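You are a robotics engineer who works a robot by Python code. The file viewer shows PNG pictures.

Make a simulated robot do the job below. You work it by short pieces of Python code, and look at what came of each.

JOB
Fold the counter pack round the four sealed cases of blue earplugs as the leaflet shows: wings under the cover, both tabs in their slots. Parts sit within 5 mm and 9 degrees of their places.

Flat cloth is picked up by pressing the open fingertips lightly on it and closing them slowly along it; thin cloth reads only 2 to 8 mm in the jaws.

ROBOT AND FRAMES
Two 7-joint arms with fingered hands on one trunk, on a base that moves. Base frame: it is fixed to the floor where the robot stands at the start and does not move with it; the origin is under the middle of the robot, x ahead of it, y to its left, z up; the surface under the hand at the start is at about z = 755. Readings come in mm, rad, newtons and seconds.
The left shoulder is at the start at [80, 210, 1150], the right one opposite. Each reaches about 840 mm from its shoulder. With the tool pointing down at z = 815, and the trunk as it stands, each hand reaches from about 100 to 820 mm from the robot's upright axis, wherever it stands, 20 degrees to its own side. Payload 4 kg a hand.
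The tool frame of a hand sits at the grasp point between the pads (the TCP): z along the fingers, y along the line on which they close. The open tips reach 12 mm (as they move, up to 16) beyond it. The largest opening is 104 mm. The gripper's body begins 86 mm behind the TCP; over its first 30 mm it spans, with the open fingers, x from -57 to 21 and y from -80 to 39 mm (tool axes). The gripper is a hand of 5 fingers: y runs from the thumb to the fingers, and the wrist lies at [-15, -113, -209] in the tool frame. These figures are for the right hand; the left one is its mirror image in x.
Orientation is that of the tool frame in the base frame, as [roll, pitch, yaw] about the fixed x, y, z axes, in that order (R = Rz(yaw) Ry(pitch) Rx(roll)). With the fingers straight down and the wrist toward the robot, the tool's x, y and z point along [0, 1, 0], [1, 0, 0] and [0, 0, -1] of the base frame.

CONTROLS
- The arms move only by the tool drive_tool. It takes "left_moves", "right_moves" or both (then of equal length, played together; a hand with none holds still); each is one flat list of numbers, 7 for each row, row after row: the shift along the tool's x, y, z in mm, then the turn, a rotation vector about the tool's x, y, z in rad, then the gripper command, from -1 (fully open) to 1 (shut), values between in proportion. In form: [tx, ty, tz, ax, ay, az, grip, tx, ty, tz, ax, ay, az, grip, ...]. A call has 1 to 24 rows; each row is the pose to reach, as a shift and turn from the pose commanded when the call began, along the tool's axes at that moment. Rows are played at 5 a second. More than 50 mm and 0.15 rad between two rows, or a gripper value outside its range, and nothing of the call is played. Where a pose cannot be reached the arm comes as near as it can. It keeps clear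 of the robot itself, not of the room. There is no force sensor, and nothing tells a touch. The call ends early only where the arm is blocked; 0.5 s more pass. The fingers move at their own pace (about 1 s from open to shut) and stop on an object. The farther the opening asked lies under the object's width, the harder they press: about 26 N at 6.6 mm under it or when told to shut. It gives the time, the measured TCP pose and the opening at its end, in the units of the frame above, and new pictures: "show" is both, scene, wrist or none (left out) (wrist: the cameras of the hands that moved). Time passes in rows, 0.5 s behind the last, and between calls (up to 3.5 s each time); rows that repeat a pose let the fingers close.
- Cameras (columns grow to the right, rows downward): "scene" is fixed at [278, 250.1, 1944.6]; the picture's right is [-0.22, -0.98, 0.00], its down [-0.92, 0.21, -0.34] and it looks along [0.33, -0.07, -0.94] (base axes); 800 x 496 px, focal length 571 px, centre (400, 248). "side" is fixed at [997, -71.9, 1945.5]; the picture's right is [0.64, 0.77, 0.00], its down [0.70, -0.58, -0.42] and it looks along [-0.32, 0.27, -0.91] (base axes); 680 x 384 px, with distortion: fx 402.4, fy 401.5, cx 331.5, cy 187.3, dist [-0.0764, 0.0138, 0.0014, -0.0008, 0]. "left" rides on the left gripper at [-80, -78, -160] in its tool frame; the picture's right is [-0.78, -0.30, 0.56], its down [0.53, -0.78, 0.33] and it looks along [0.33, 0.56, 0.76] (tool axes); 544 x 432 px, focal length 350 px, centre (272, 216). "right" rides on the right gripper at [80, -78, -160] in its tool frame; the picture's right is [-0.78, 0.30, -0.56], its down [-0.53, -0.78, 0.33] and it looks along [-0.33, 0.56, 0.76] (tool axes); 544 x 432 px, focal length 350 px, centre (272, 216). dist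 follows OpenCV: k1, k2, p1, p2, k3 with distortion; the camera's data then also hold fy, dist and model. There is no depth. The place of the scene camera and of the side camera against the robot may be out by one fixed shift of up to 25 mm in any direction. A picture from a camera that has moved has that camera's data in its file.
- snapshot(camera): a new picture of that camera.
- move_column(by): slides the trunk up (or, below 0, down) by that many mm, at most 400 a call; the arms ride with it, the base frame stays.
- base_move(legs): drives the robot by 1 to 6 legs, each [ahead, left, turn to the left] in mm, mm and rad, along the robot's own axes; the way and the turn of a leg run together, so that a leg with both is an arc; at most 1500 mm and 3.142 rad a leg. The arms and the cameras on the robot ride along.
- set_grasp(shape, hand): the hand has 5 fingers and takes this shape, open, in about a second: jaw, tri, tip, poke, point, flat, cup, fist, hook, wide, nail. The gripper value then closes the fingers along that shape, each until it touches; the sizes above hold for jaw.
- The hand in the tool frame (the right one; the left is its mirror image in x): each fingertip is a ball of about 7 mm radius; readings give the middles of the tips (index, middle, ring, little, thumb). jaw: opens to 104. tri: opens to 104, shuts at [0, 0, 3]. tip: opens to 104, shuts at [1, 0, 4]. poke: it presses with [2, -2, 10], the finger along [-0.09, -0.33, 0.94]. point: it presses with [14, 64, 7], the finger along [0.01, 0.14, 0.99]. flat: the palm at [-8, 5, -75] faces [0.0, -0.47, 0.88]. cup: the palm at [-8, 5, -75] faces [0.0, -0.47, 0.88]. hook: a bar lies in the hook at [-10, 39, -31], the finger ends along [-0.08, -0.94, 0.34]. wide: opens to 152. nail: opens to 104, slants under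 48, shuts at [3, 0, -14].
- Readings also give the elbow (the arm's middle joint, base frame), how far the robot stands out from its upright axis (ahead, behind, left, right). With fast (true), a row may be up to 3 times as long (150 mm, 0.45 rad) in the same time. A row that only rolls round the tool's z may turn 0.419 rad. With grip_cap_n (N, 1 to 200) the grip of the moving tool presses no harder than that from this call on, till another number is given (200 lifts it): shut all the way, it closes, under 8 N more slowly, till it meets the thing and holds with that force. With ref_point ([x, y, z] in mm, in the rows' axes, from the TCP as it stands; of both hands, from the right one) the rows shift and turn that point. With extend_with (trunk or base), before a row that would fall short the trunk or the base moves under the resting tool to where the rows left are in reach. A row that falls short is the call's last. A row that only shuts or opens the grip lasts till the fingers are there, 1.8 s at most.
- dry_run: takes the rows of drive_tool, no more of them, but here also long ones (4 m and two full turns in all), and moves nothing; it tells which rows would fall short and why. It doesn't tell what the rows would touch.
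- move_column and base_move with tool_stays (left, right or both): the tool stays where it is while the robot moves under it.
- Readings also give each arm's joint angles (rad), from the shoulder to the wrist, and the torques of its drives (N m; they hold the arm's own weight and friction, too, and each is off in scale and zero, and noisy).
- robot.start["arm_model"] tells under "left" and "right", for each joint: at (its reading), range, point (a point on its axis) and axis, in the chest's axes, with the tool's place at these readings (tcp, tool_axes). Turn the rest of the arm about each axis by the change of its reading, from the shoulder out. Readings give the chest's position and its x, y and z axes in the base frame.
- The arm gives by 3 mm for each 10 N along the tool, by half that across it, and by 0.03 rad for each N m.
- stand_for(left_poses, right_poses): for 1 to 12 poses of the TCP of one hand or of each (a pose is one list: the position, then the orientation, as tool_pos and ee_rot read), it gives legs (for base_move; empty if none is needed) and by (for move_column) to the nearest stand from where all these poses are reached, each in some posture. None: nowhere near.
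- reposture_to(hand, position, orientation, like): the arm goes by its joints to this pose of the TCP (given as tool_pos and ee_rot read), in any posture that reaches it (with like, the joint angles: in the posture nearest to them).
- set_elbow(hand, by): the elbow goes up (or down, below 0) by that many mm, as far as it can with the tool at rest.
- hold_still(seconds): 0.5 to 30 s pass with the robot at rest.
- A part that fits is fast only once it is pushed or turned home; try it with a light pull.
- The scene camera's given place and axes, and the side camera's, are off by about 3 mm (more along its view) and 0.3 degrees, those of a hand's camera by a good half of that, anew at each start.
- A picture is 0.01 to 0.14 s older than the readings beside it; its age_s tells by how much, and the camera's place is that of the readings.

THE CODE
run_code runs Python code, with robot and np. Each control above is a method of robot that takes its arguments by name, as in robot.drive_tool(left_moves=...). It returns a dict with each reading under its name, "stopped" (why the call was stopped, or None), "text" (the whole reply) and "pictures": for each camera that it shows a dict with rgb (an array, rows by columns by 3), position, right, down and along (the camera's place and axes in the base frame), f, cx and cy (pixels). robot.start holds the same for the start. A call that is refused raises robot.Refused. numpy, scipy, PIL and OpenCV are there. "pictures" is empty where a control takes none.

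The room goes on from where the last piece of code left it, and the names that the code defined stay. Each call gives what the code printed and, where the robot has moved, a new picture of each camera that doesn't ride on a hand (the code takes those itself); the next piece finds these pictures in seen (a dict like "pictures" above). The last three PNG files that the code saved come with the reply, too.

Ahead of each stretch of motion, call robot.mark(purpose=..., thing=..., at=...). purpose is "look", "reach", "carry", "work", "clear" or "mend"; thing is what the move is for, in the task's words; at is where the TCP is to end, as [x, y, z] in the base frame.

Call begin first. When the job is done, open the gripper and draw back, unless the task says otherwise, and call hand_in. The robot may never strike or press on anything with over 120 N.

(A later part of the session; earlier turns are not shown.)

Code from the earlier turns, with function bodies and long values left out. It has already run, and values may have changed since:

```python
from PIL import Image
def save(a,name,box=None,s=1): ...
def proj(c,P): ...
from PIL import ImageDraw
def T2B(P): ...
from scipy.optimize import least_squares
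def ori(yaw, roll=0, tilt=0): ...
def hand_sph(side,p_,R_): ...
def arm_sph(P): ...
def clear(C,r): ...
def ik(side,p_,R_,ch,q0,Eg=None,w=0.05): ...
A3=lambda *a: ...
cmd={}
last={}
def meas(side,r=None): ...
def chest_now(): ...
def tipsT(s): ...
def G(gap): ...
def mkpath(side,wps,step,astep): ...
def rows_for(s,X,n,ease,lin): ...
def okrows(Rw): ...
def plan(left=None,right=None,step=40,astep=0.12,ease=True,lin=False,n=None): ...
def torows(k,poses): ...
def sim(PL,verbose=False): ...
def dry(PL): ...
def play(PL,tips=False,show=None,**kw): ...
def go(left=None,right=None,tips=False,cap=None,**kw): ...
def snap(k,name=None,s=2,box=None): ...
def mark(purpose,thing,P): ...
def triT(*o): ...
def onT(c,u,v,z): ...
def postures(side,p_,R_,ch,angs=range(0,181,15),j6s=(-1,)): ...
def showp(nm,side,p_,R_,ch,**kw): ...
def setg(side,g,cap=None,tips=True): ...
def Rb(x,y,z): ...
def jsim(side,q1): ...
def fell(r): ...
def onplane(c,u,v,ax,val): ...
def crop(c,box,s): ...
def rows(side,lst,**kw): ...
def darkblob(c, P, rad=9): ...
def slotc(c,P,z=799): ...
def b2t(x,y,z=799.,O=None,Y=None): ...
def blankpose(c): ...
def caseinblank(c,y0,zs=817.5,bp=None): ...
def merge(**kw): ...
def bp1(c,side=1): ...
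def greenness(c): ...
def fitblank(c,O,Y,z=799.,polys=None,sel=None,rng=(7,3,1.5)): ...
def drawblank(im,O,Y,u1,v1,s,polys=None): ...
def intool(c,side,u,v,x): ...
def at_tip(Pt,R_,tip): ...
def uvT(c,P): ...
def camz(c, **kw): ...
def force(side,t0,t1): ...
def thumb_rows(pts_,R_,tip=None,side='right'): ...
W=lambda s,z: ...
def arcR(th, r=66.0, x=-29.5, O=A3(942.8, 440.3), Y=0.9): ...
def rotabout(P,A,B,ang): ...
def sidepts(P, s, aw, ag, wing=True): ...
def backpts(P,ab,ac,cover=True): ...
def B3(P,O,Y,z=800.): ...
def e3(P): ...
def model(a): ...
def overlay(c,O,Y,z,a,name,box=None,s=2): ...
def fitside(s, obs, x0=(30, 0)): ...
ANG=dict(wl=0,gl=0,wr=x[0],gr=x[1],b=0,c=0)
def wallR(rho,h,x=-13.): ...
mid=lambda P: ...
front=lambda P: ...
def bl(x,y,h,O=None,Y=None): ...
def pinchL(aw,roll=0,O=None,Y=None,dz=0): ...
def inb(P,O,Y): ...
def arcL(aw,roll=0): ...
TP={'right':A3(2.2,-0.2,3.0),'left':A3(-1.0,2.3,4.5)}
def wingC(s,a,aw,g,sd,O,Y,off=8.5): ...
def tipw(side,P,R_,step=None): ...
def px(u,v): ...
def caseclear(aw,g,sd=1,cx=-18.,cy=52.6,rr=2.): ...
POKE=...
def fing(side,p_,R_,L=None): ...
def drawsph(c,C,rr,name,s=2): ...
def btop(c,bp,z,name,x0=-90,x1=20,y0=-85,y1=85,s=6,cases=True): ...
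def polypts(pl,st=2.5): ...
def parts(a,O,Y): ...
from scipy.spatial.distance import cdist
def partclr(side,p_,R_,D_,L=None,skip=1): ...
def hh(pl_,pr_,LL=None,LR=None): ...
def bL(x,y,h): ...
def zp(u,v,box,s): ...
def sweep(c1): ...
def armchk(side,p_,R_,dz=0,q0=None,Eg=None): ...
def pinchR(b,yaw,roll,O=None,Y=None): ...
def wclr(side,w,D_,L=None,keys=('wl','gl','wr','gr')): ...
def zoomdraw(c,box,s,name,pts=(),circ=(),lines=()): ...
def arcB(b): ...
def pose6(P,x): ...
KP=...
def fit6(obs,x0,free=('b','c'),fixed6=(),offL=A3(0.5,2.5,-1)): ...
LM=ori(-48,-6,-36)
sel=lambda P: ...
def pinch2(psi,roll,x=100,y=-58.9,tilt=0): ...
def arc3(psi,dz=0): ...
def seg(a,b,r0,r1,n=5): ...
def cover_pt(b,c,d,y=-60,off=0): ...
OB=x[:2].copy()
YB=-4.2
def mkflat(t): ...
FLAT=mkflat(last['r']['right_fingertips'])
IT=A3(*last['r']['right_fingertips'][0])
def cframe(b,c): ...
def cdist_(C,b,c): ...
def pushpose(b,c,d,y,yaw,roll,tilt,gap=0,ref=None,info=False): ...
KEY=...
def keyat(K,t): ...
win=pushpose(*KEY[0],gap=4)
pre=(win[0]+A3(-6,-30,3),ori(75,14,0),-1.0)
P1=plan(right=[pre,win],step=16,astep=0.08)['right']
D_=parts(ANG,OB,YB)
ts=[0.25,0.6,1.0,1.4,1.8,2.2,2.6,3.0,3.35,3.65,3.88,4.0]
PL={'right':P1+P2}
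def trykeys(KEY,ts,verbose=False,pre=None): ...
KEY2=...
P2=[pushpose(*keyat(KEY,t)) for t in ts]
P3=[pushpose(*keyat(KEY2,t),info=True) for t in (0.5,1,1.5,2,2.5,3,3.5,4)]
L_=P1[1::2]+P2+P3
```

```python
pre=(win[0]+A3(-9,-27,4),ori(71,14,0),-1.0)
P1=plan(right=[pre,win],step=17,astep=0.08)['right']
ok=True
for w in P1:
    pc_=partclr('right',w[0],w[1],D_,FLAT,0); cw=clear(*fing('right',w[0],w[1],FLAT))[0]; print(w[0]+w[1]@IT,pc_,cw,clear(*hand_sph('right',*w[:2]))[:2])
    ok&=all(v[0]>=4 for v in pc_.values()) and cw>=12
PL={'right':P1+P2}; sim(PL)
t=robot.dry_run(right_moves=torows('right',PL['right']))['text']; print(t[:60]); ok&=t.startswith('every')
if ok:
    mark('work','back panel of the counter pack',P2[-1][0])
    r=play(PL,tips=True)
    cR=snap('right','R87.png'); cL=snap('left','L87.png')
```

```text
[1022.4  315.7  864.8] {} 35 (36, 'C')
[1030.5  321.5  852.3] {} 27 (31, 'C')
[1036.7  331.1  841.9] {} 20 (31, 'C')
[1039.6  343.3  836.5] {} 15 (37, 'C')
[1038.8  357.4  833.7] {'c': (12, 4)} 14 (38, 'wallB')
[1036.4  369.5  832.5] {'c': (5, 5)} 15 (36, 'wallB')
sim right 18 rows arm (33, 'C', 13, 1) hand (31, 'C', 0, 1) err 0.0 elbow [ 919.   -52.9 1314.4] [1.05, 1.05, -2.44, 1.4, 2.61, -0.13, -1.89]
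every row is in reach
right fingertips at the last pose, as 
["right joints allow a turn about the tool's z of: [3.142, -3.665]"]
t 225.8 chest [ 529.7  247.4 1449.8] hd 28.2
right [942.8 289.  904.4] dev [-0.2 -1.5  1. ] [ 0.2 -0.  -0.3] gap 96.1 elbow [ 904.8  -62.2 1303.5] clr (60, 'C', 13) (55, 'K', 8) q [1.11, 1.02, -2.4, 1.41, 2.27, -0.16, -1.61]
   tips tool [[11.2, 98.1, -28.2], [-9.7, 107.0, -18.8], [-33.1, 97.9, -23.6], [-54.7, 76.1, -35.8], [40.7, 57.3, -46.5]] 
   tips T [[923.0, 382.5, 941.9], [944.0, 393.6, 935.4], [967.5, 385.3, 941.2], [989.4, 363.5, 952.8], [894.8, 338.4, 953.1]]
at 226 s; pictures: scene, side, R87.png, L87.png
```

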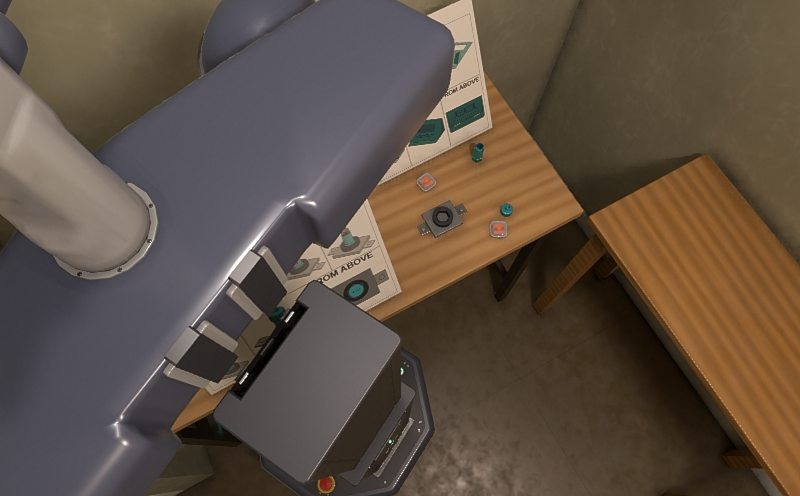

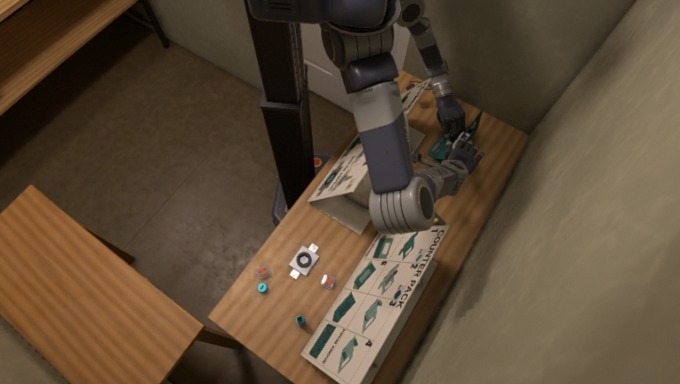

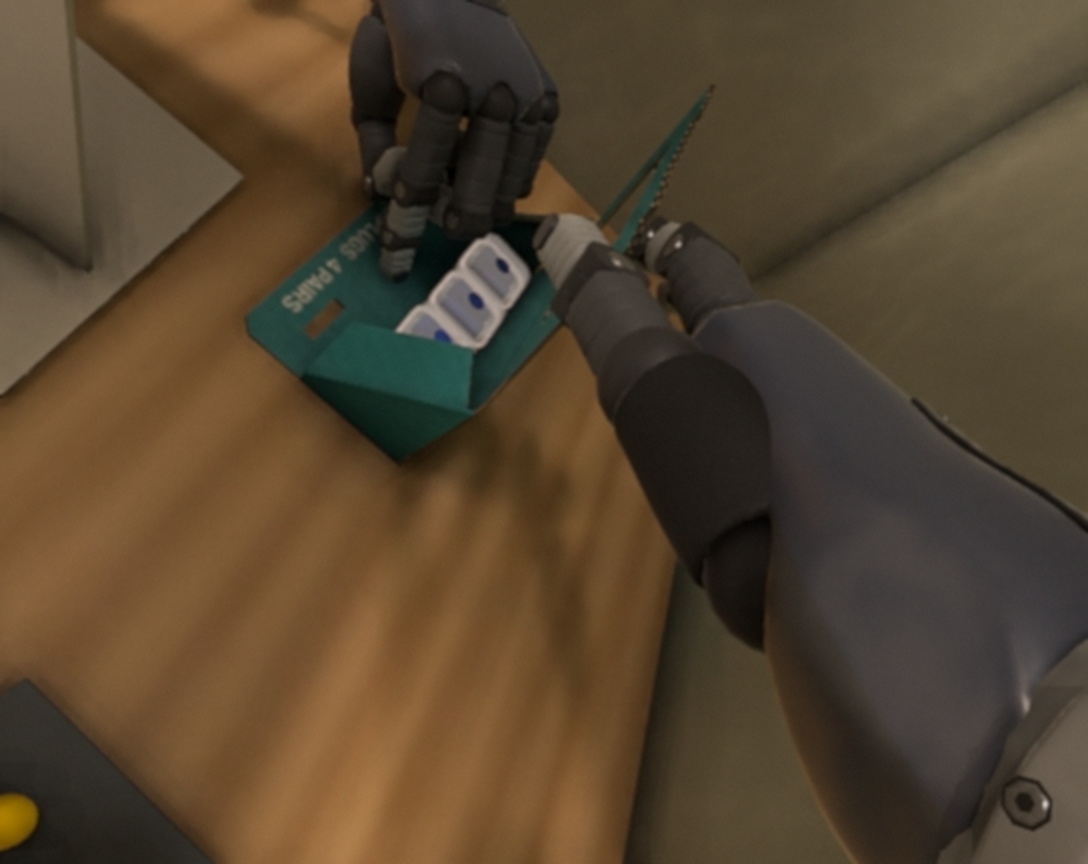

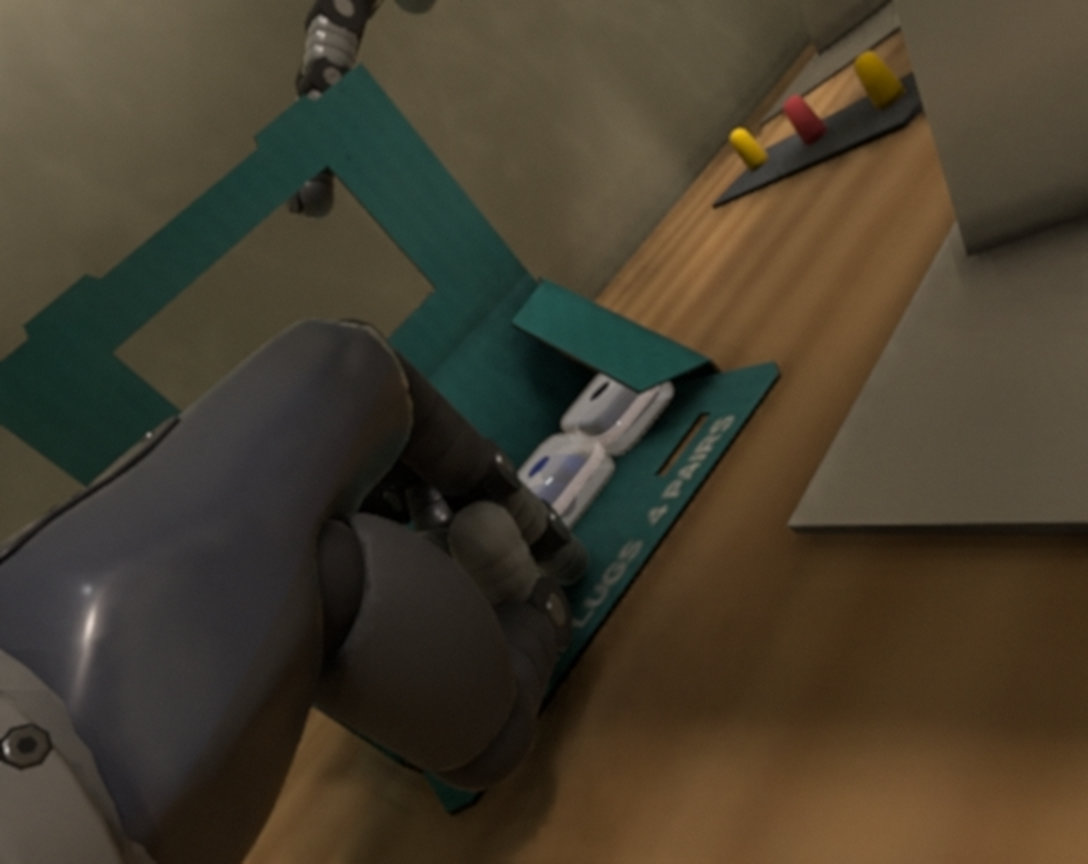

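```python
FLAT=mkflat(last['r']['right_fingertips']); IT=A3(*last['r']['right_fingertips'][0]); MT=A3(*last['r']['right_fingertips'][1])
ANG.update(b=88,c=12)
obs=[('R',cR,'hR',px(399,463)),('R',cR,'cL',px(713,86)),('R',cR,'rtip',px(473,349)),('R',cR,'rnear',px(353,323)),('R',cR,'sRfr',px(303,329)),('R',cR,'sRbl',px(346,309)),
('L',cL,'cR',px(361,65)),('L',cL,'wfR',px(329,167)),('L',cL,'wnR',px(436,291)),('L',cL,'wfL',px(115,352)),('L',cL,'rtop',px(541,281)),('L',cL,'rtip',px(513,323)),('L',cL,'rnear',px(641,392)),('L',cL,'sRfr',px(709,413)),('L',cL,'sRbl',px(656,473))]
x,a,res=fit6(obs,[933,435,800,-4,0,0],free=('b','c','wr','gr'),fixed6=(2,4,5)); print(x,a,res)
overlay(cR,x[:2],x[3],800,a,'ovR.png',box=(100,30,380,250),s=4)
overlay(cL,x[:2]+A3(0.5,2.5),x[3],799,a,'ovL.png')
C_,rr=fing('right',*meas('right'),FLAT); OB=x[:2].copy();YB=x[3]; ds,L=cdist_(C_,a['b'],a['c']); i=(ds-rr).argmin(); print(i,L[i],(ds-rr)[i],L[0],L[14])
```

```text
[931.7 435.7 800.   -3.7   0.    0. ] {'wl': 79, 'gl': 76, 'wr': np.float64(88.53037445227474), 'gr': np.float64(69.56333621809839), 'b': np.float64(85.40083914882877), 'c': np.float64(17.605399410030163)} [2.1 0.6 0.9 0.6 2.6 1.1 0.9 0.3 0.6 3.9 2.  2.1 4.5 8.2 6.3]
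0 [ 78.9 -53.6  -7.7] -0.020833643238217903 [ 78.9 -53.6  -7.7] [ 68.  -41.2 -25.9]
at 226 s; pictures: ovR.png, ovL.png
```

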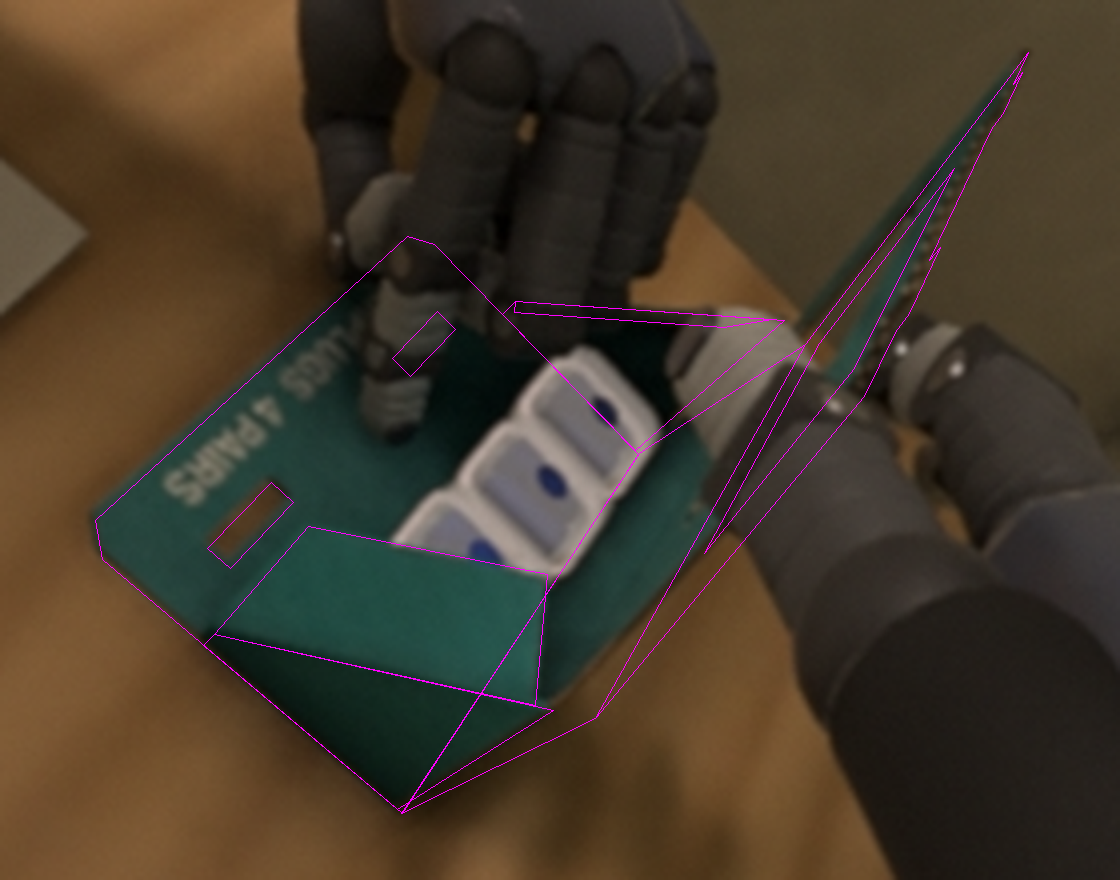

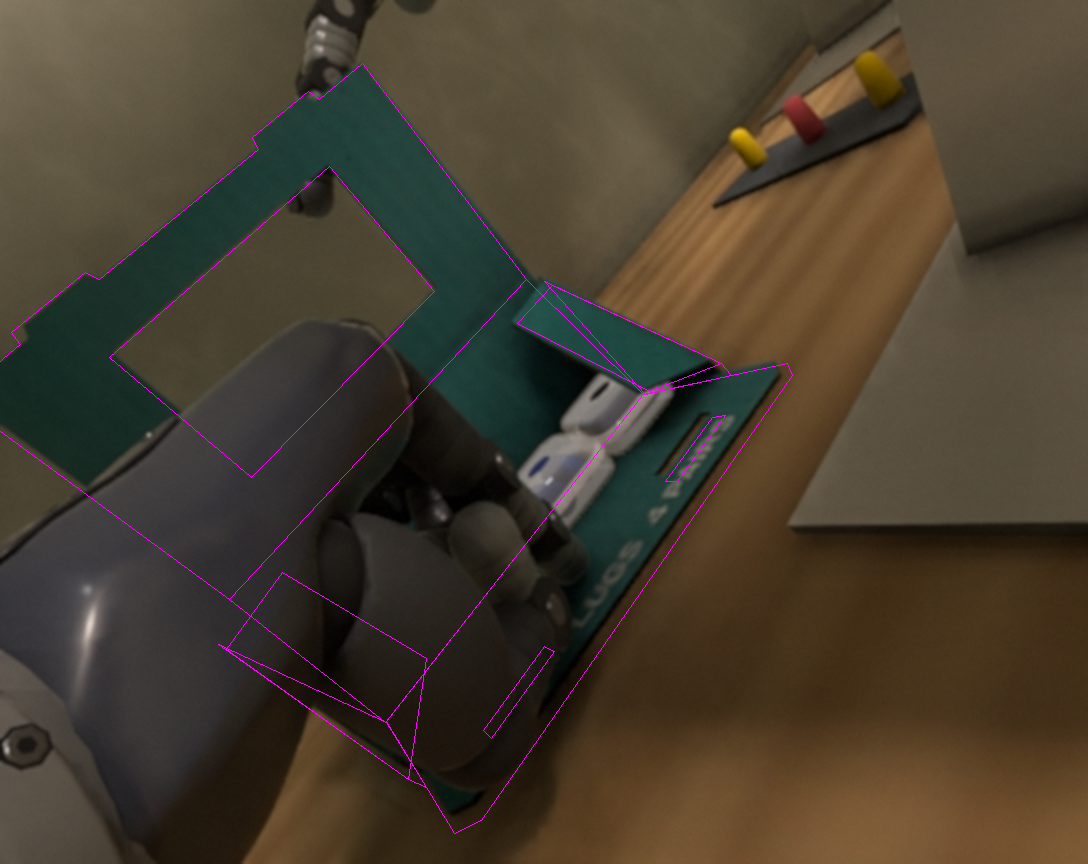

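```python
def fitall(obs,x0,free,a0=None,fixed6=(2,4,5),off0=(3,1.5,-1),w=0.3):
    idx=[i for i in range(6) if i not in fixed6]; a0=a0 or ANG; n=len(idx); m=len(free)
    def un(z):
        x=np.array(x0,float); x[idx]=z[:n]; return x,dict(a0,**{k:float(v) for k,v in zip(free,z[n:n+m])}),z[n+m:]
    def f(z):
        x,a,o=un(z); return np.concatenate([proj(c,T2B(pose6(KP[k](a),x)+(o if side=='L' else 0)))[0]-A3(*uv) for side,c,k,uv in obs]+[w*(o-A3(*off0))])
    s=least_squares(f,np.r_[np.array(x0,float)[idx],[a0[k] for k in free],off0],loss='soft_l1'); x,a,o=un(s.x)
    return x,{k:round(v,1) for k,v in a.items()},o,np.round(np.linalg.norm(s.fun[:-3].reshape(-1,2),axis=1),1)
obs2=obs+[('R',cR,'tR',px(476,411)),('L',cL,'tR',px(535,279))]
x,a,o,res=fitall(obs2,[933,435,800,-4,0,0],('b','c','wr','gr')); print(x,a,o,res)
overlay(cR,x[:2],x[3],800,a,'ovR.png',box=(100,30,380,250),s=4)
overlay(cL,x[:2]+o[:2],x[3],800+o[2],a,'ovL.png')
save(cL,'zL.png',box=(230,110,400,250),s=6)
OB=x[:2].copy();YB=x[3]; ds,L=cdist_(C_,a['b'],a['c']); i=(ds-rr).argmin(); print(i,L[i],(ds-rr)[i],L[0],L[14])
```

```text
[931.3 435.2 800.   -4.4   0.    0. ] {'wl': 79, 'gl': 76, 'wr': 88.1, 'gr': 71.5, 'b': 90.3, 'c': 9.9} [ 8.   0.2 -0.7] [1.4 1.5 0.6 0.2 1.7 0.5 0.4 0.6 2.  0.4 0.4 0.5 0.5 2.1 2.2 4.9 3.8]
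0 [ 77.9 -53.1 -10.1] 2.343522200283763 [ 77.9 -53.1 -10.1] [ 67.9 -40.5 -28.7]
at 226 s; pictures: ovR.png, ovL.png, zL.png
```

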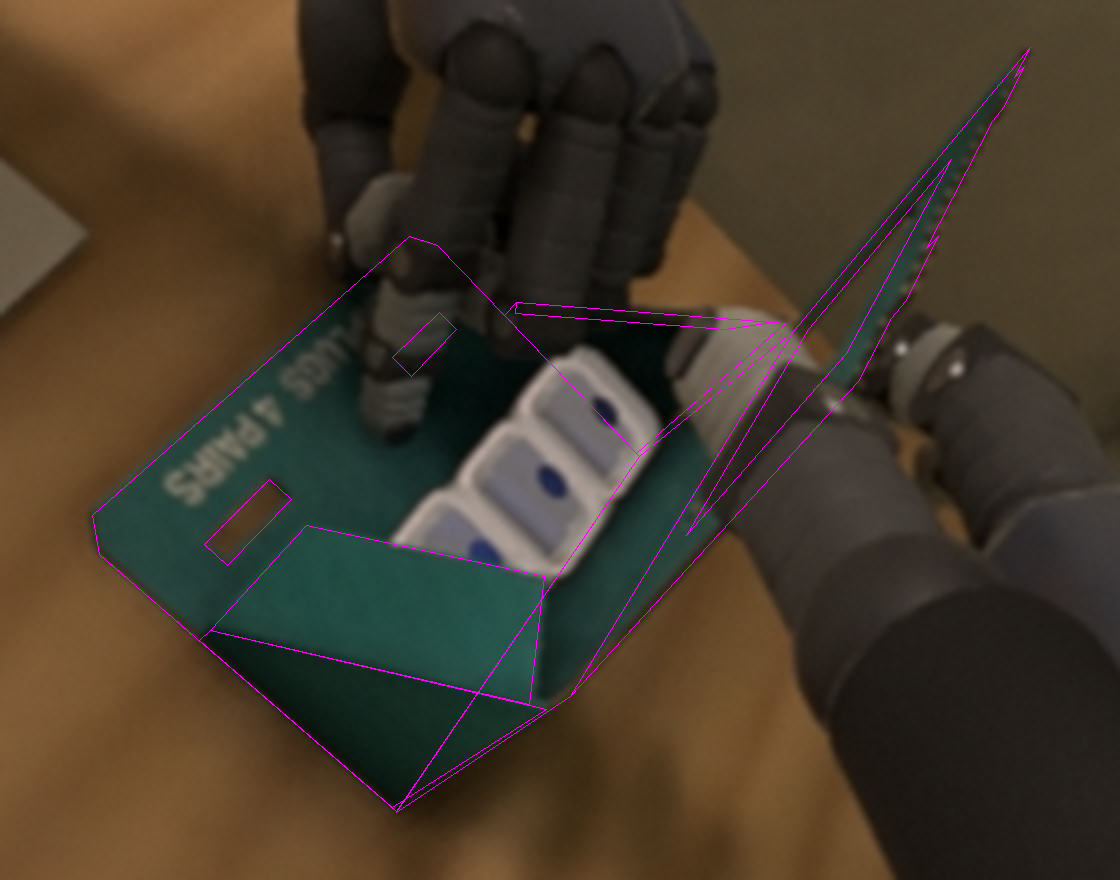

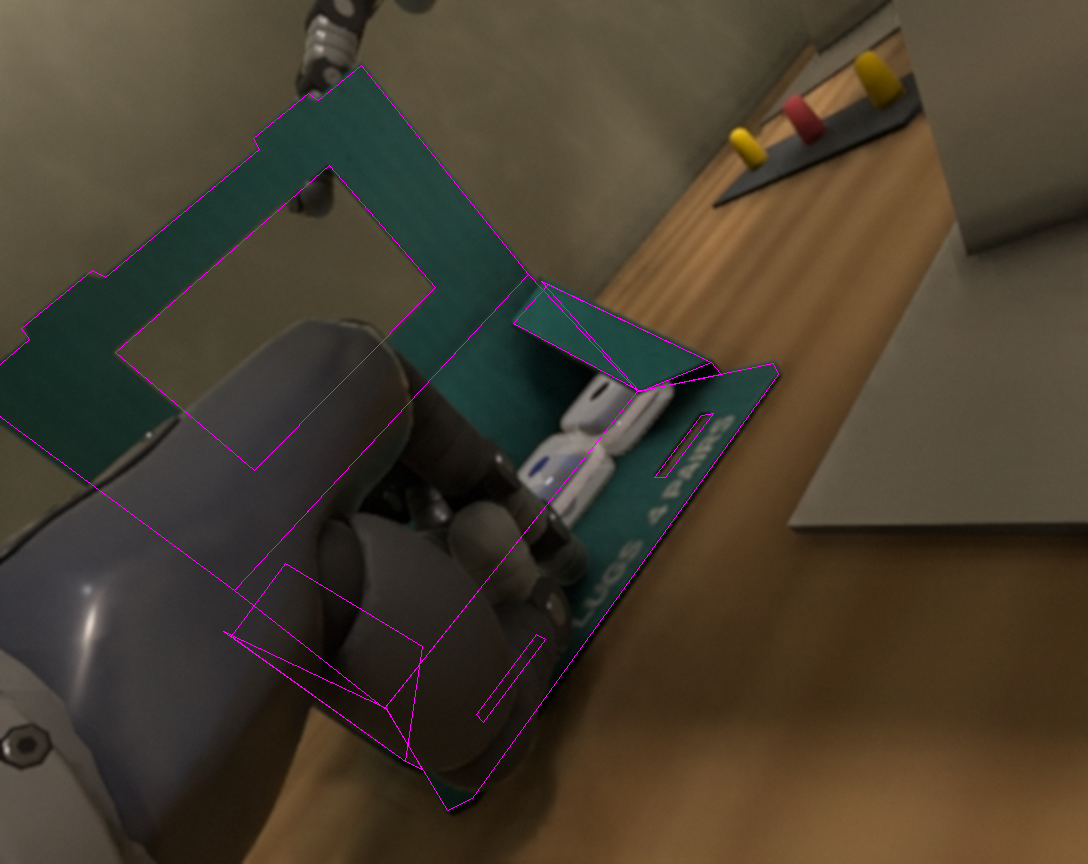

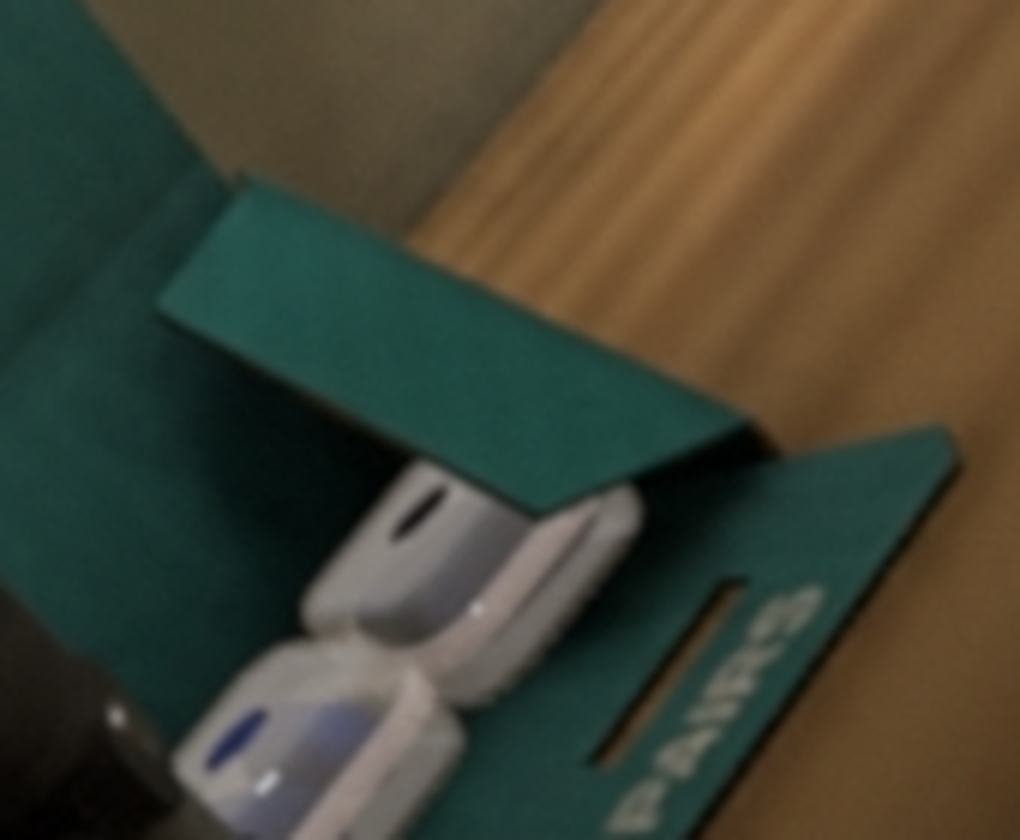

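```python
OB=A3(932.4,435.2); YB=-4.3; ANG.update(b=90,c=12,wr=88,gr=72)
def fcont(P,b=90,r0=7.75):
    # cover angle c and contact (d,y) for a ball centre P that touches the cover's outside
    best=min(np.arange(-10,150,0.1),key=lambda c:abs(cdist_(P[None],b,c)[1][0,2]+r0)+(100 if cdist_(P[None],b,c)[1][0,0]<0 else 0))
    return best,cdist_(P[None],b,best)[1][0]
Pi=tipsT('right')[0]; c0,L0=fcont(Pi); print(c0,L0)
biasR=cmd['right'][0]-meas('right')[0]
def ridx(c,b=90):
    d=L0[0]-(c-c0)*0.135; o,E=cframe(b,c); t=(c-c0)/(70-c0)
    R_=ori(94+7*t,5+5*t,-6+2*t); return (o+E@A3(d,L0[1],-7.75)-R_@IT+biasR*(1-t),R_,-1.0)
for c_ in (c0,30,45,55,70,75):
    w=ridx(c_); C,rr=fing('right',w[0],w[1],FLAT); ds,L=cdist_(C,90,c_)
    print(round(c_),w[0],'mid',L[14],round((ds-rr)[14:].min(),1),clear(C,rr)[:2],clear(*hand_sph('right',*w[:2]))[:2],'left-cover',wclr('left',cmd['left'],parts(dict(ANG,c=c_),OB,YB),keys=('c',)),hh(cmd['left'],w,POKE,FLAT))
print(tipsT('left'),meas('left')[0],cmd['left'][0],last['r']['left_fingertips'])
# left hand on the cover's left strip
def lpose(c,d,y,R_,b=90,n=-7.75):
    o,E=cframe(b,c); return (o+E@A3(d,y,n)-R_@TP['left'],R_,-1.0)
for R_,nm in ((LM,'LM'),(ori(-48,-6,-28),'t28'),(ori(-35,-6,-30),'y35'),(ori(-55,0,-25),'y55')):
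    for c_,d in ((70,80),(100,76),(135,74)):
        w=lpose(c_,d,54,R_); D_=parts(dict(ANG,c=c_),OB,YB)
        print(nm,c_,w[0],armchk('left',*w[:2]),clear(*hand_sph('left',*w[:2]))[:2],partclr('left',w[0],w[1],D_,POKE,2),hh(w,ridx(70),POKE,FLAT)[0])
```

```text
9.59999999999993 [ 78.2 -53.2  -7.8]
10 [943.4 290.5 903.8] mid [ 67.5 -39.1 -26.3] 18.6 (102, 'Ks1') (56, 'K') left-cover 33 (98, 4, 0)
30 [922.5 292.4 896.4] mid [ 59.8 -38.8 -21.5] 13.8 (76, 'Ks1') (37, 'K') left-cover 27 (79, 4, 0)
45 [910.5 293.8 886. ] mid [ 55.4 -38.7 -17.3] 9.5 (58, 'Ks1') (31, 'K') left-cover 14 (64, 4, 14)
55 [904.6 294.6 877.2] mid [ 53.1 -38.6 -14.2] 6.5 (48, 'Ks1') (31, 'K') left-cover 3 (54, 4, 14)
70 [899.3 295.6 862.1] mid [ 50.5 -38.4  -9.5] 1.8 (39, 'Ks1') (35, 'K') left-cover -12 (44, 4, 14)
75 [898.6 295.9 856.8] mid [ 50.  -38.4  -8. ] 0.3 (38, 'Ks1') (37, 'K') left-cover -9 (42, 4, 14)
[[875.5 446.5 806.6]
 [856.2 476.7 844.8]
 [861.7 493.8 849.4]
 [865.3 505.7 855.6]
 [847.9 464.  838.7]] [873.4 451.  807.7] [872.7 451.2 806.2] [[-1.8, 3.2, 3.6], [9.3, -2.7, -47.3], [25.7, -7.3, -54.7], [37.2, -8.8, -62.3], [-6.0, -3.2, -41.6]]
LM 70 [864.4 497.  900.9] (np.float64(0.0), (1, 'wallL', 13), array([ 526.,  471., 1150.]), [-0.12, 0.15, 0.43, 0.86, 1.28, -1.36, -2.2]) (-1, 'wallL') {} 84
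LM 100 [860.7 497.3 860.7] (np.float64(0.0), (0, 'wallL', 13), array([ 550.,  485., 1154.]), [-0.04, 0.24, 0.44, 0.6, 1.23, -1.35, -2.39]) (-1, 'wallL') {} 79
LM 135 [879.  495.9 819.4] (np.float64(4.6), (4, 'wallL', 13), array([ 604.,  539., 1177.]), [0.16, 0.49, 0.4, 0.03, 1.17, -1.23, -2.68]) (0, 'wallL') {'gl': (9, 5)} 82
t28 70 [864.6 496.7 901.1] (np.float64(0.0), (13, 'wallL', 13), array([ 511.,  466., 1150.]), [-0.18, 0.1, 0.38, 1.02, 1.2, -1.26, -2.05]) (12, 'wallL') {} 84
t28 100 [861.  497.  860.9] (np.float64(0.0), (13, 'wallL', 13), array([ 530.,  472., 1151.]), [-0.14, 0.16, 0.4, 0.8, 1.19, -1.24, -2.22]) (11, 'wallL') {} 75
t28 135 [879.3 495.6 819.6] (np.float64(0.0), (14, 'wallL', 13), array([ 578.,  499., 1161.]), [-0.04, 0.34, 0.41, 0.41, 1.16, -1.17, -2.44]) (13, 'wallL') {'gl': (5, 5), 'c': (12, 9)} 72
y35 70 [864.  496.8 901. ] (np.float64(0.0), (45, 'wallL', 13), array([ 467.,  455., 1151.]), [-0.25, -0.05, 0.35, 1.12, 1.42, -1.0, -2.02]) (44, 'wallL') {} 84
y35 100 [860.4 497.1 860.8] (np.float64(0.0), (45, 'wallL', 13), array([ 487.,  459., 1150.]), [-0.26, 0.01, 0.4, 0.91, 1.46, -1.01, -2.2]) (43, 'wallL') {} 79
y35 135 [878.7 495.7 819.5] (np.float64(0.0), (46, 'wallL', 13), array([ 539.,  470., 1152.]), [-0.23, 0.19, 0.5, 0.57, 1.43, -1.02, -2.42]) (41, 'K') {'gl': (6, 5), 'c': (13, 5)} 71
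y55 70 [865.3 496.6 900.9] (np.float64(0.0), (-9, 'wallL', 13), array([ 553.,  485., 1154.]), [-0.1, 0.25, 0.34, 0.89, 1.01, -1.42, -2.0]) (-10, 'wallL') {} 82
y55 100 [861.7 496.9 860.7] (np.float64(0.0), (-9, 'wallL', 13), array([ 569.,  496., 1159.]), [-0.04, 0.31, 0.33, 0.66, 1.0, -1.36, -2.16]) (-11, 'wallL') {} 73
y55 135 [880.  495.5 819.5] (np.float64(0.0), (-8, 'wallL', 13), array([ 622.,  541., 1185.]), [0.07, 0.55, 0.27, 0.12, 1.02, -1.2, -2.41]) (-9, 'wallL') {'wl': (11, 12), 'gl': (1, 9), 'c': (6, 9)} 74
at 226 s; pictures: none, as the robot has not moved
```

```python
LN=ori(-38,-6,-30)
cs=[11.5,16,22,28.5,35,40.5,44,46,48,51,55,59.5,64,67.5,69.5,70,70,70,70]
PR=[ridx(c_) for c_ in cs]
t0L=cmd['left'][0]+cmd['left'][1]@TP['left']; print(t0L)
hov=lpose(70,80,54,LN,n=-19)
wl=[tipw('left',t0L+A3(-1.5,1,6),LM,5),tipw('left',t0L+A3(-22,14,24),ori(-45,-6,-35),18),tipw('left',A3(820,482,862),ori(-41,-6,-32),30),tipw('left',A3(818,493,905),LN,30),tipw('left',A3(838,497,918),LN,22),(hov[0],LN,None,16)]
PLf=plan(left=wl,step=25,n=13)['left']; print(len(PLf))
PL=merge(right=(0,PR),left=(6,PLf)); ok=True
for i,(l,r_) in enumerate(zip(PL['left'],PL['right'])):
    c_=cs[min(i,len(cs)-1)]; D_=parts(dict(ANG,c=c_),OB,YB); pc_=partclr('left',l[0],l[1],D_,POKE,0); pc_.pop('base',None)
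    print(i,c_,l[0]+l[1]@TP['left'],pc_,hh(l,r_,POKE,FLAT)[0],clear(*hand_sph('left',*l[:2]))[:2],clear(*fing('left',*l[:2]))[:2])
sim(PL); dry(PL)
```

```text
[872.5 448.6 803.5]
13
0 11.5 [872.5 448.6 803.5] {'gl': (8, 12)} 96 (45, 'wallL') (106, 'Ks1')
1 16 [872.5 448.6 803.5] {'gl': (8, 12)} 92 (45, 'wallL') (106, 'Ks1')
2 22 [872.5 448.6 803.5] {'gl': (8, 12)} 86 (45, 'wallL') (106, 'Ks1')
3 28.5 [872.5 448.6 803.5] {'gl': (8, 12)} 80 (45, 'wallL') (106, 'Ks1')
4 35 [872.5 448.6 803.5] {'gl': (8, 12)} 74 (45, 'wallL') (106, 'Ks1')
5 40.5 [872.5 448.6 803.5] {'gl': (8, 12)} 68 (45, 'wallL') (106, 'Ks1')
6 44 [872.9 448.2 805.3] {'gl': (10, 12), 'c': (13, 13)} 63 (45, 'wallL') (106, 'Ks1')
7 46 [871.6 449.2 808.5] {'gl': (12, 12), 'c': (10, 13)} 62 (44, 'wallL') (106, 'Ks1')
8 48 [867.2 452.2 813.3] {'c': (7, 13)} 63 (43, 'wallL') (107, 'Ks1')
9 51 [856.8 458.7 821.8] {'c': (4, 13)} 66 (41, 'wallL') (108, 'Ks1')
10 55 [844.  466.6 833.9] {'c': (5, 13)} 68 (39, 'wallL') (106, 'K')
11 59.5 [827.3 476.9 851.7] {'c': (6, 12)} 77 (37, 'wallL') (93, 'K')
12 64 [815.9 486.1 873.4] {'c': (14, 9)} 88 (36, 'wallL') (84, 'K')
13 67.5 [815.6 492.4 900.4] {} 100 (36, 'wallL') (76, 'K')
14 69.5 [827.8 494.7 912.3] {} 100 (35, 'wallL') (81, 'K')
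15 70 [840.9 497.5 919.1] {} 98 (32, 'wallL') (89, 'K')
16 70 [851.5 497.7 919.1] {} 94 (32, 'wallL') (95, 'K')
17 70 [861.  496.2 914.9] {'c': (15, 0)} 89 (33, 'wallL') (99, 'K')
18 70 [868.  494.2 908.7] {'c': (11, 0)} 84 (35, 'wallL') (103, 'K')
sim right 19 rows arm (61, 'C', 13, 0) hand (31, 'K', 8, 6) err 0.0 elbow [ 892.2  -47.6 1273.5] [1.09, 0.89, -2.48, 1.35, 2.16, -0.07, -1.71]
sim left 19 rows arm (33, 'wallL', 13, 15) hand (32, 'wallL', 0, 15) err 2.2 elbow [ 476.   456.5 1150.5] [-0.26, -0.02, 0.37, 1.14, 1.36, -1.07, -1.99]
every row is in reach
left fingertips at the last pose, as now bent (base frame): [[706.0, 709.0, 910.0], [679.0, 726.0, 952.0], [677.0, 743.0, 958.0], [676.0, 755.0, 964.0], [677.0, 711.0, 946.0]]
right fingertips at the last pose, as now bent (base frame): [[728.0, 604.0, 895.0], [745.0, 622.0, 890.0], [768.0, 624.0, 898.0], [796.0, 612.0, 912.0], [718.0, 553.0, 905.0]]
at 226 s; pictures: scene, side
```

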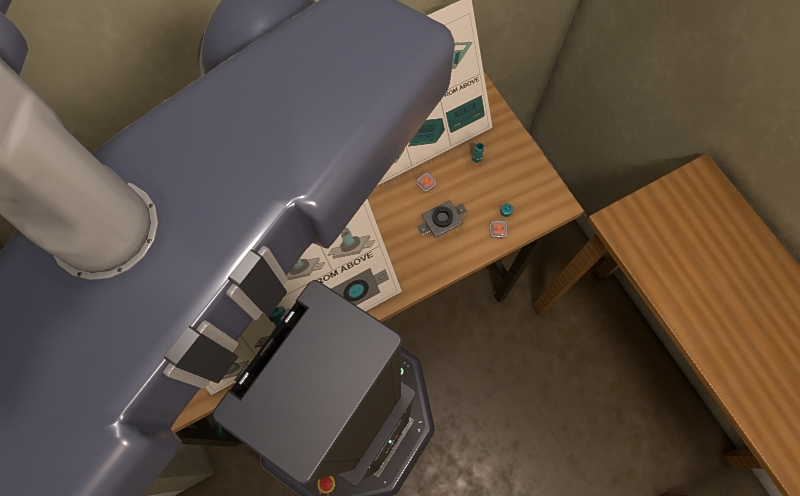

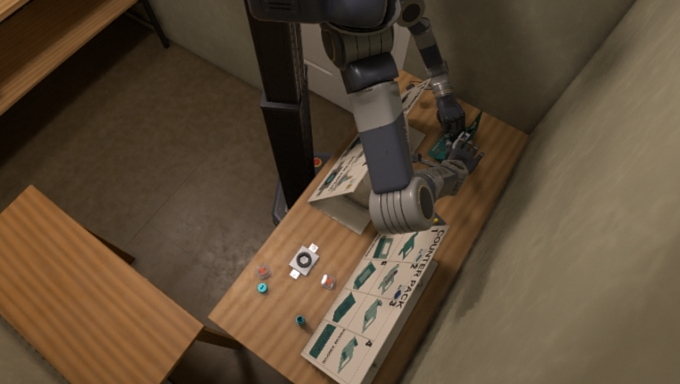

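```python
cs=[11.5,16,22,28.5,35,39.5,41.5,42.5,43,43.5,44.5,46,49,53,58,63,67,69.5,70,70]
PR=[ridx(c_) for c_ in cs]
wl=[tipw('left',t0L+A3(-1.5,1,6),LM,5),tipw('left',t0L+A3(-25,12,17),ori(-46,-6,-36),16),tipw('left',A3(820,480,848),ori(-42,-6,-33),30),tipw('left',A3(816,492,900),LN,30),tipw('left',A3(836,497,921),LN,22),(hov[0],LN,None,16)]
PLf=plan(left=wl,step=25,n=14)['left']
PL=merge(right=(0,PR),left=(6,PLf)); mn=99
for i,(l,r_) in enumerate(zip(PL['left'],PL['right'])):
    c_=cs[min(i,len(cs)-1)]; D_=parts(dict(ANG,c=c_),OB,YB); pc_=partclr('left',l[0],l[1],D_,POKE,0); pc_.pop('base',None)
    H,hr=hand_sph('left',*l[:2]); hc=round((cdist(H,D_['c']).min(1)-hr).min())
    print(i,c_,l[0]+l[1]@TP['left'],pc_,hc,hh(l,r_,POKE,FLAT)[0]); mn=min([mn]+[v[0] for v in pc_.values()])
t=robot.dry_run(**{k+'_moves':torows(k,v) for k,v in PL.items()})['text']; print(mn,t[:40])
```

```text
0 11.5 [872.5 448.6 803.5] {'gl': (8, 12)} 34 96
1 16 [872.5 448.6 803.5] {'gl': (8, 12)} 32 92
2 22 [872.5 448.6 803.5] {'gl': (8, 12)} 30 86
3 28.5 [872.5 448.6 803.5] {'gl': (8, 12)} 26 80
4 35 [872.5 448.6 803.5] {'gl': (8, 12)} 22 74
5 39.5 [872.5 448.6 803.5] {'gl': (8, 12)} 18 69
6 41.5 [872.8 448.2 805.5] {'gl': (10, 12)} 15 66
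7 42.5 [871.6 449.1 808.4] {'gl': (12, 12), 'c': (13, 13)} 13 65
8 43 [867.5 451.3 811.8] {'c': (14, 13)} 14 67
9 43.5 [856.8 455.8 815.7] {} 19 74
10 44.5 [844.1 462.8 823. ] {} 23 80
11 46 [827.3 474.5 838.3] {} 25 88
12 49 [815.8 483.9 858.9] {} 31 94
13 53 [813.3 490.  886.2] {} 42 98
14 58 [818.8 492.7 904.8] {} 54 100
15 63 [831.7 495.9 918.2] {} 65 100
16 67 [841.8 497.9 922.6] {} 70 98
17 69.5 [851.6 497.6 921.3] {} 68 94
18 70 [860.6 496.1 916.1] {} 58 89
19 70 [868.  494.2 908.7] {'c': (11, 0)} 48 84
8 every row is in reach
left fingertips at
at 226 s; pictures: scene, side
```

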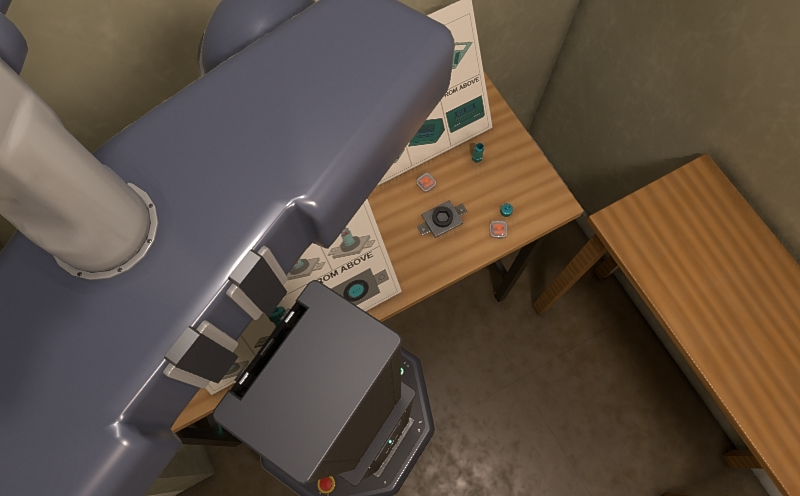

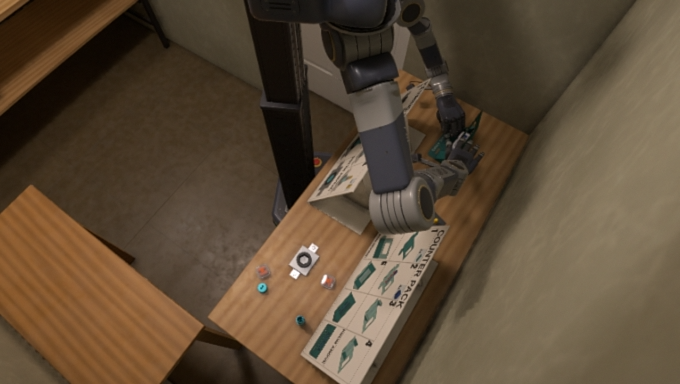

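```python
PLall=PL
mark('work','cover of the counter pack',PL['right'][-1][0])
r=play({k:v[:12] for k,v in PLall.items()},tips=True)
cR=snap('right','R88.png'); cL=snap('left','L88.png')
```

```text
["left joints allow a turn about the tool's z of: [1.222, -1.745]", "right joints allow a turn about the tool's z of: [0.698, -3.84]"]
t 229.4 chest [ 529.3  247.4 1449.8] hd 28.2
right [908.  292.7 884.4] dev [-1.8 -1.1 -0.8] [ 0.1 -0.  -0.2] gap 96.1 elbow [ 903.2  -51.7 1295.3] clr (79, 'C', 12) (30, 'K', 8) q [1.09, 0.98, -2.49, 1.43, 2.19, -0.05, -1.63]
   tips tool [[11.3, 95.6, -25.1], [-9.7, 107.0, -18.8], [-33.1, 97.9, -23.6], [-54.7, 76.1, -35.8], [40.7, 57.3, -46.5]] 
   tips T [[880.4, 383.0, 915.7], [900.2, 397.6, 913.4], [923.8, 391.1, 920.6], [946.5, 371.1, 933.8], [854.1, 339.3, 929.4]]
left [825.3 477.1 843.3] dev [-2.1  0.1  2.2] [ 0.1  0.1 -0.2] gap 0.0 elbow [ 499.2  459.6 1147.6] clr (36, 'wallL', 13) (34, 'wallL', 0) q [-0.21, 0.06, 0.49, 0.75, 1.39, -1.24, -2.39]
   tips tool [[-2.0, 1.4, 3.0], [9.3, -2.7, -47.3], [25.7, -7.3, -54.7], [37.2, -8.8, -62.3], [-6.0, -3.2, -41.6]] 
   tips T [[826.3, 473.9, 841.4], [807.2, 500.2, 881.6], [811.4, 517.6, 886.6], [814.3, 529.6, 893.0], [799.8, 487.1, 875.3]]
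at 229 s; pictures: scene, side, R88.png, L88.png
```

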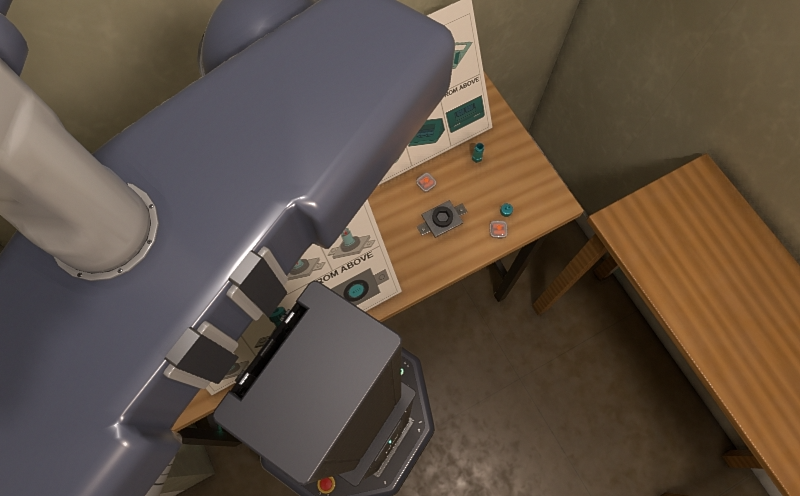

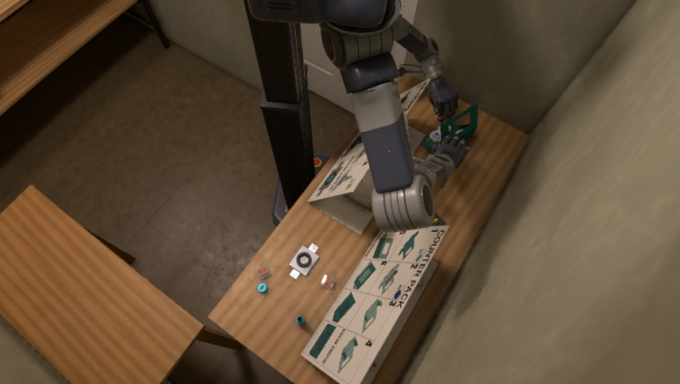

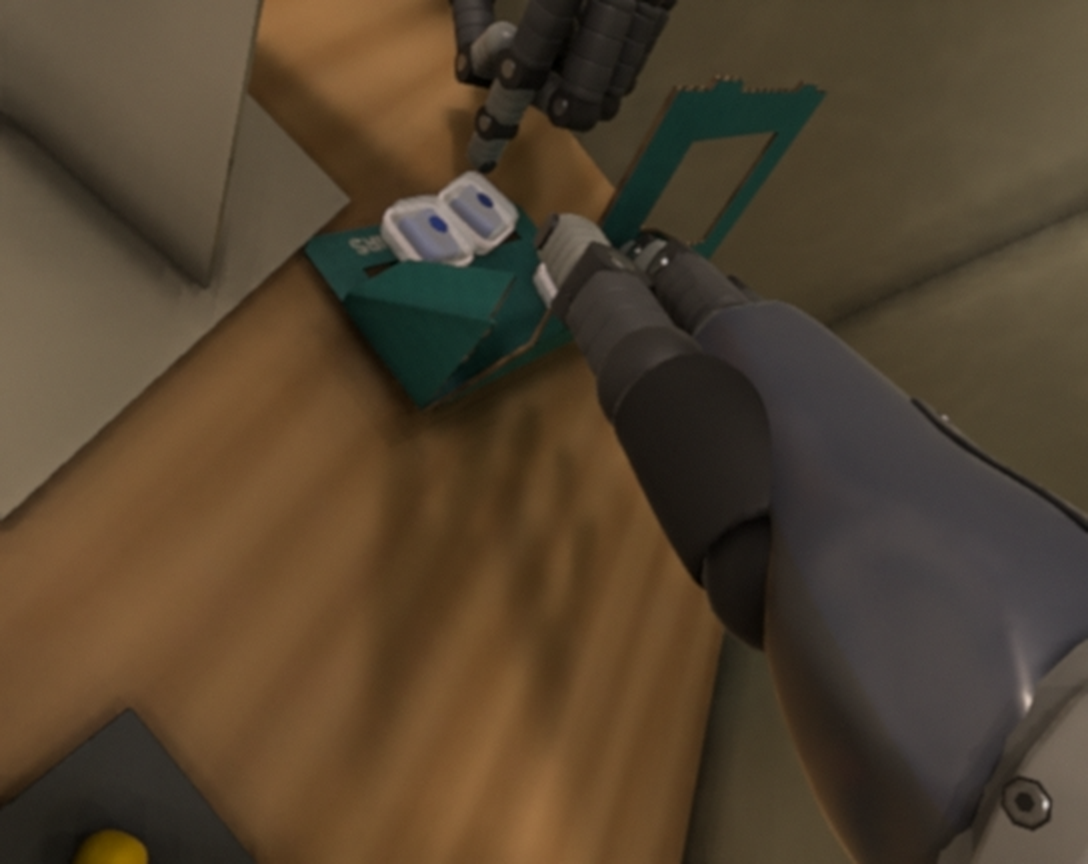

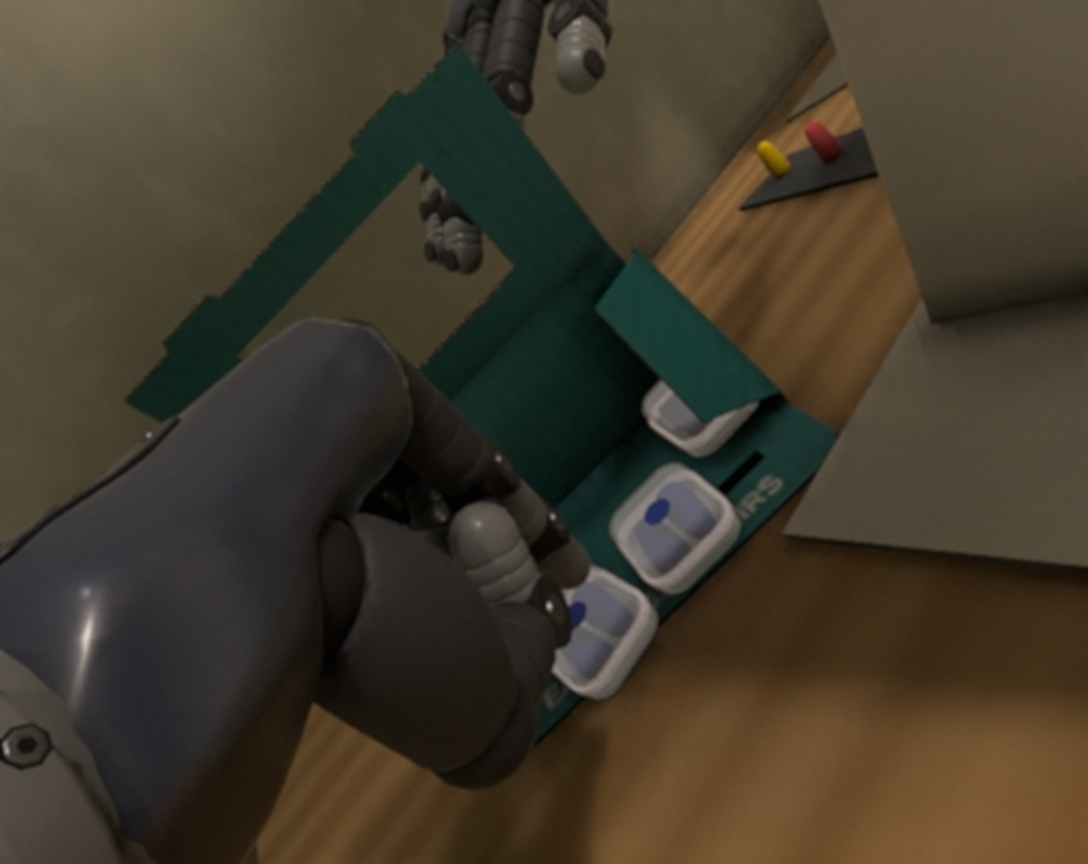

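```python
obs=[('R',cR,'cL',px(826,92)),('R',cR,'cR',px(677,88)),('R',cR,'wfR',px(692,141)),('R',cR,'wfL',px(777,132)),('R',cR,'hR',px(418,408)),('R',cR,'rtop',px(493,320)),('R',cR,'rtip',px(514,274)),('R',cR,'tR',px(532,341)),
('L',cL,'cR',px(457,45)),('L',cL,'wfR',px(420,163)),('L',cL,'wnR',px(515,265)),('L',cL,'cL',px(125,402)),('L',cL,'rtop',px(635,250)),('L',cL,'rtip',px(596,308)),('L',cL,'rnear',px(704,422)),('L',cL,'sRfr',px(764,457))]
x,a,o,res=fitall(obs,[910,435,830,-4,0,-25],('b','c'),a0=dict(ANG,b=80,c=20),fixed6=(),off0=(2,1,-1),w=1.0); print(x,a,o,res)
def overlay6(c,x,a,name,off=0,box=None,s=2,gain=1.3):
    im=Image.fromarray(np.clip(np.asarray(c['rgb'])*gain,0,255).astype(np.uint8)); box=box or (0,0,im.width,im.height)
    im=im.crop(box).resize((int((box[2]-box[0])*s),int((box[3]-box[1])*s)),Image.LANCZOS); d=ImageDraw.Draw(im)
    for pl in model(a):
        uv=(proj(c,T2B(pose6(pl,x)+off))-A3(*box[:2])+0.5)*s; d.line([tuple(v) for v in np.vstack([uv,uv[:1]])],fill=(255,0,255))
    im.save(name)
overlay6(cR,x,a,'ovR.png',box=(130,20,430,230),s=4); overlay6(cL,x,a,'ovL.png',o)
print('front corners',pose6([(-85.2,-74.6,0),(-85.2,74.6,0)],x),'back',pose6([(0,-74.6,0),(0,74.6,0)],x))
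save(cR,'zR.png',box=(130,60,310,220),s=6)
```

```text
[903.1 430.3 816.9 -22.2  -0.4  -9.6] {'wl': 79, 'gl': 76, 'wr': 88, 'gr': 72, 'b': 78.6, 'c': 26.4} [ 5.1  1.1 -0.9] [0.8 0.3 0.7 0.4 0.4 1.6 1.1 2.7 1.4 0.9 0.8 0.6 1.9 3.3 0.8 3.7]
front corners [[797.1 393.1 803.2]
 [853.7 531.1 802.3]] back [[874.8 361.3 817.4]
 [931.4 499.3 816.5]]
at 229 s; pictures: ovR.png, ovL.png, zR.png
```

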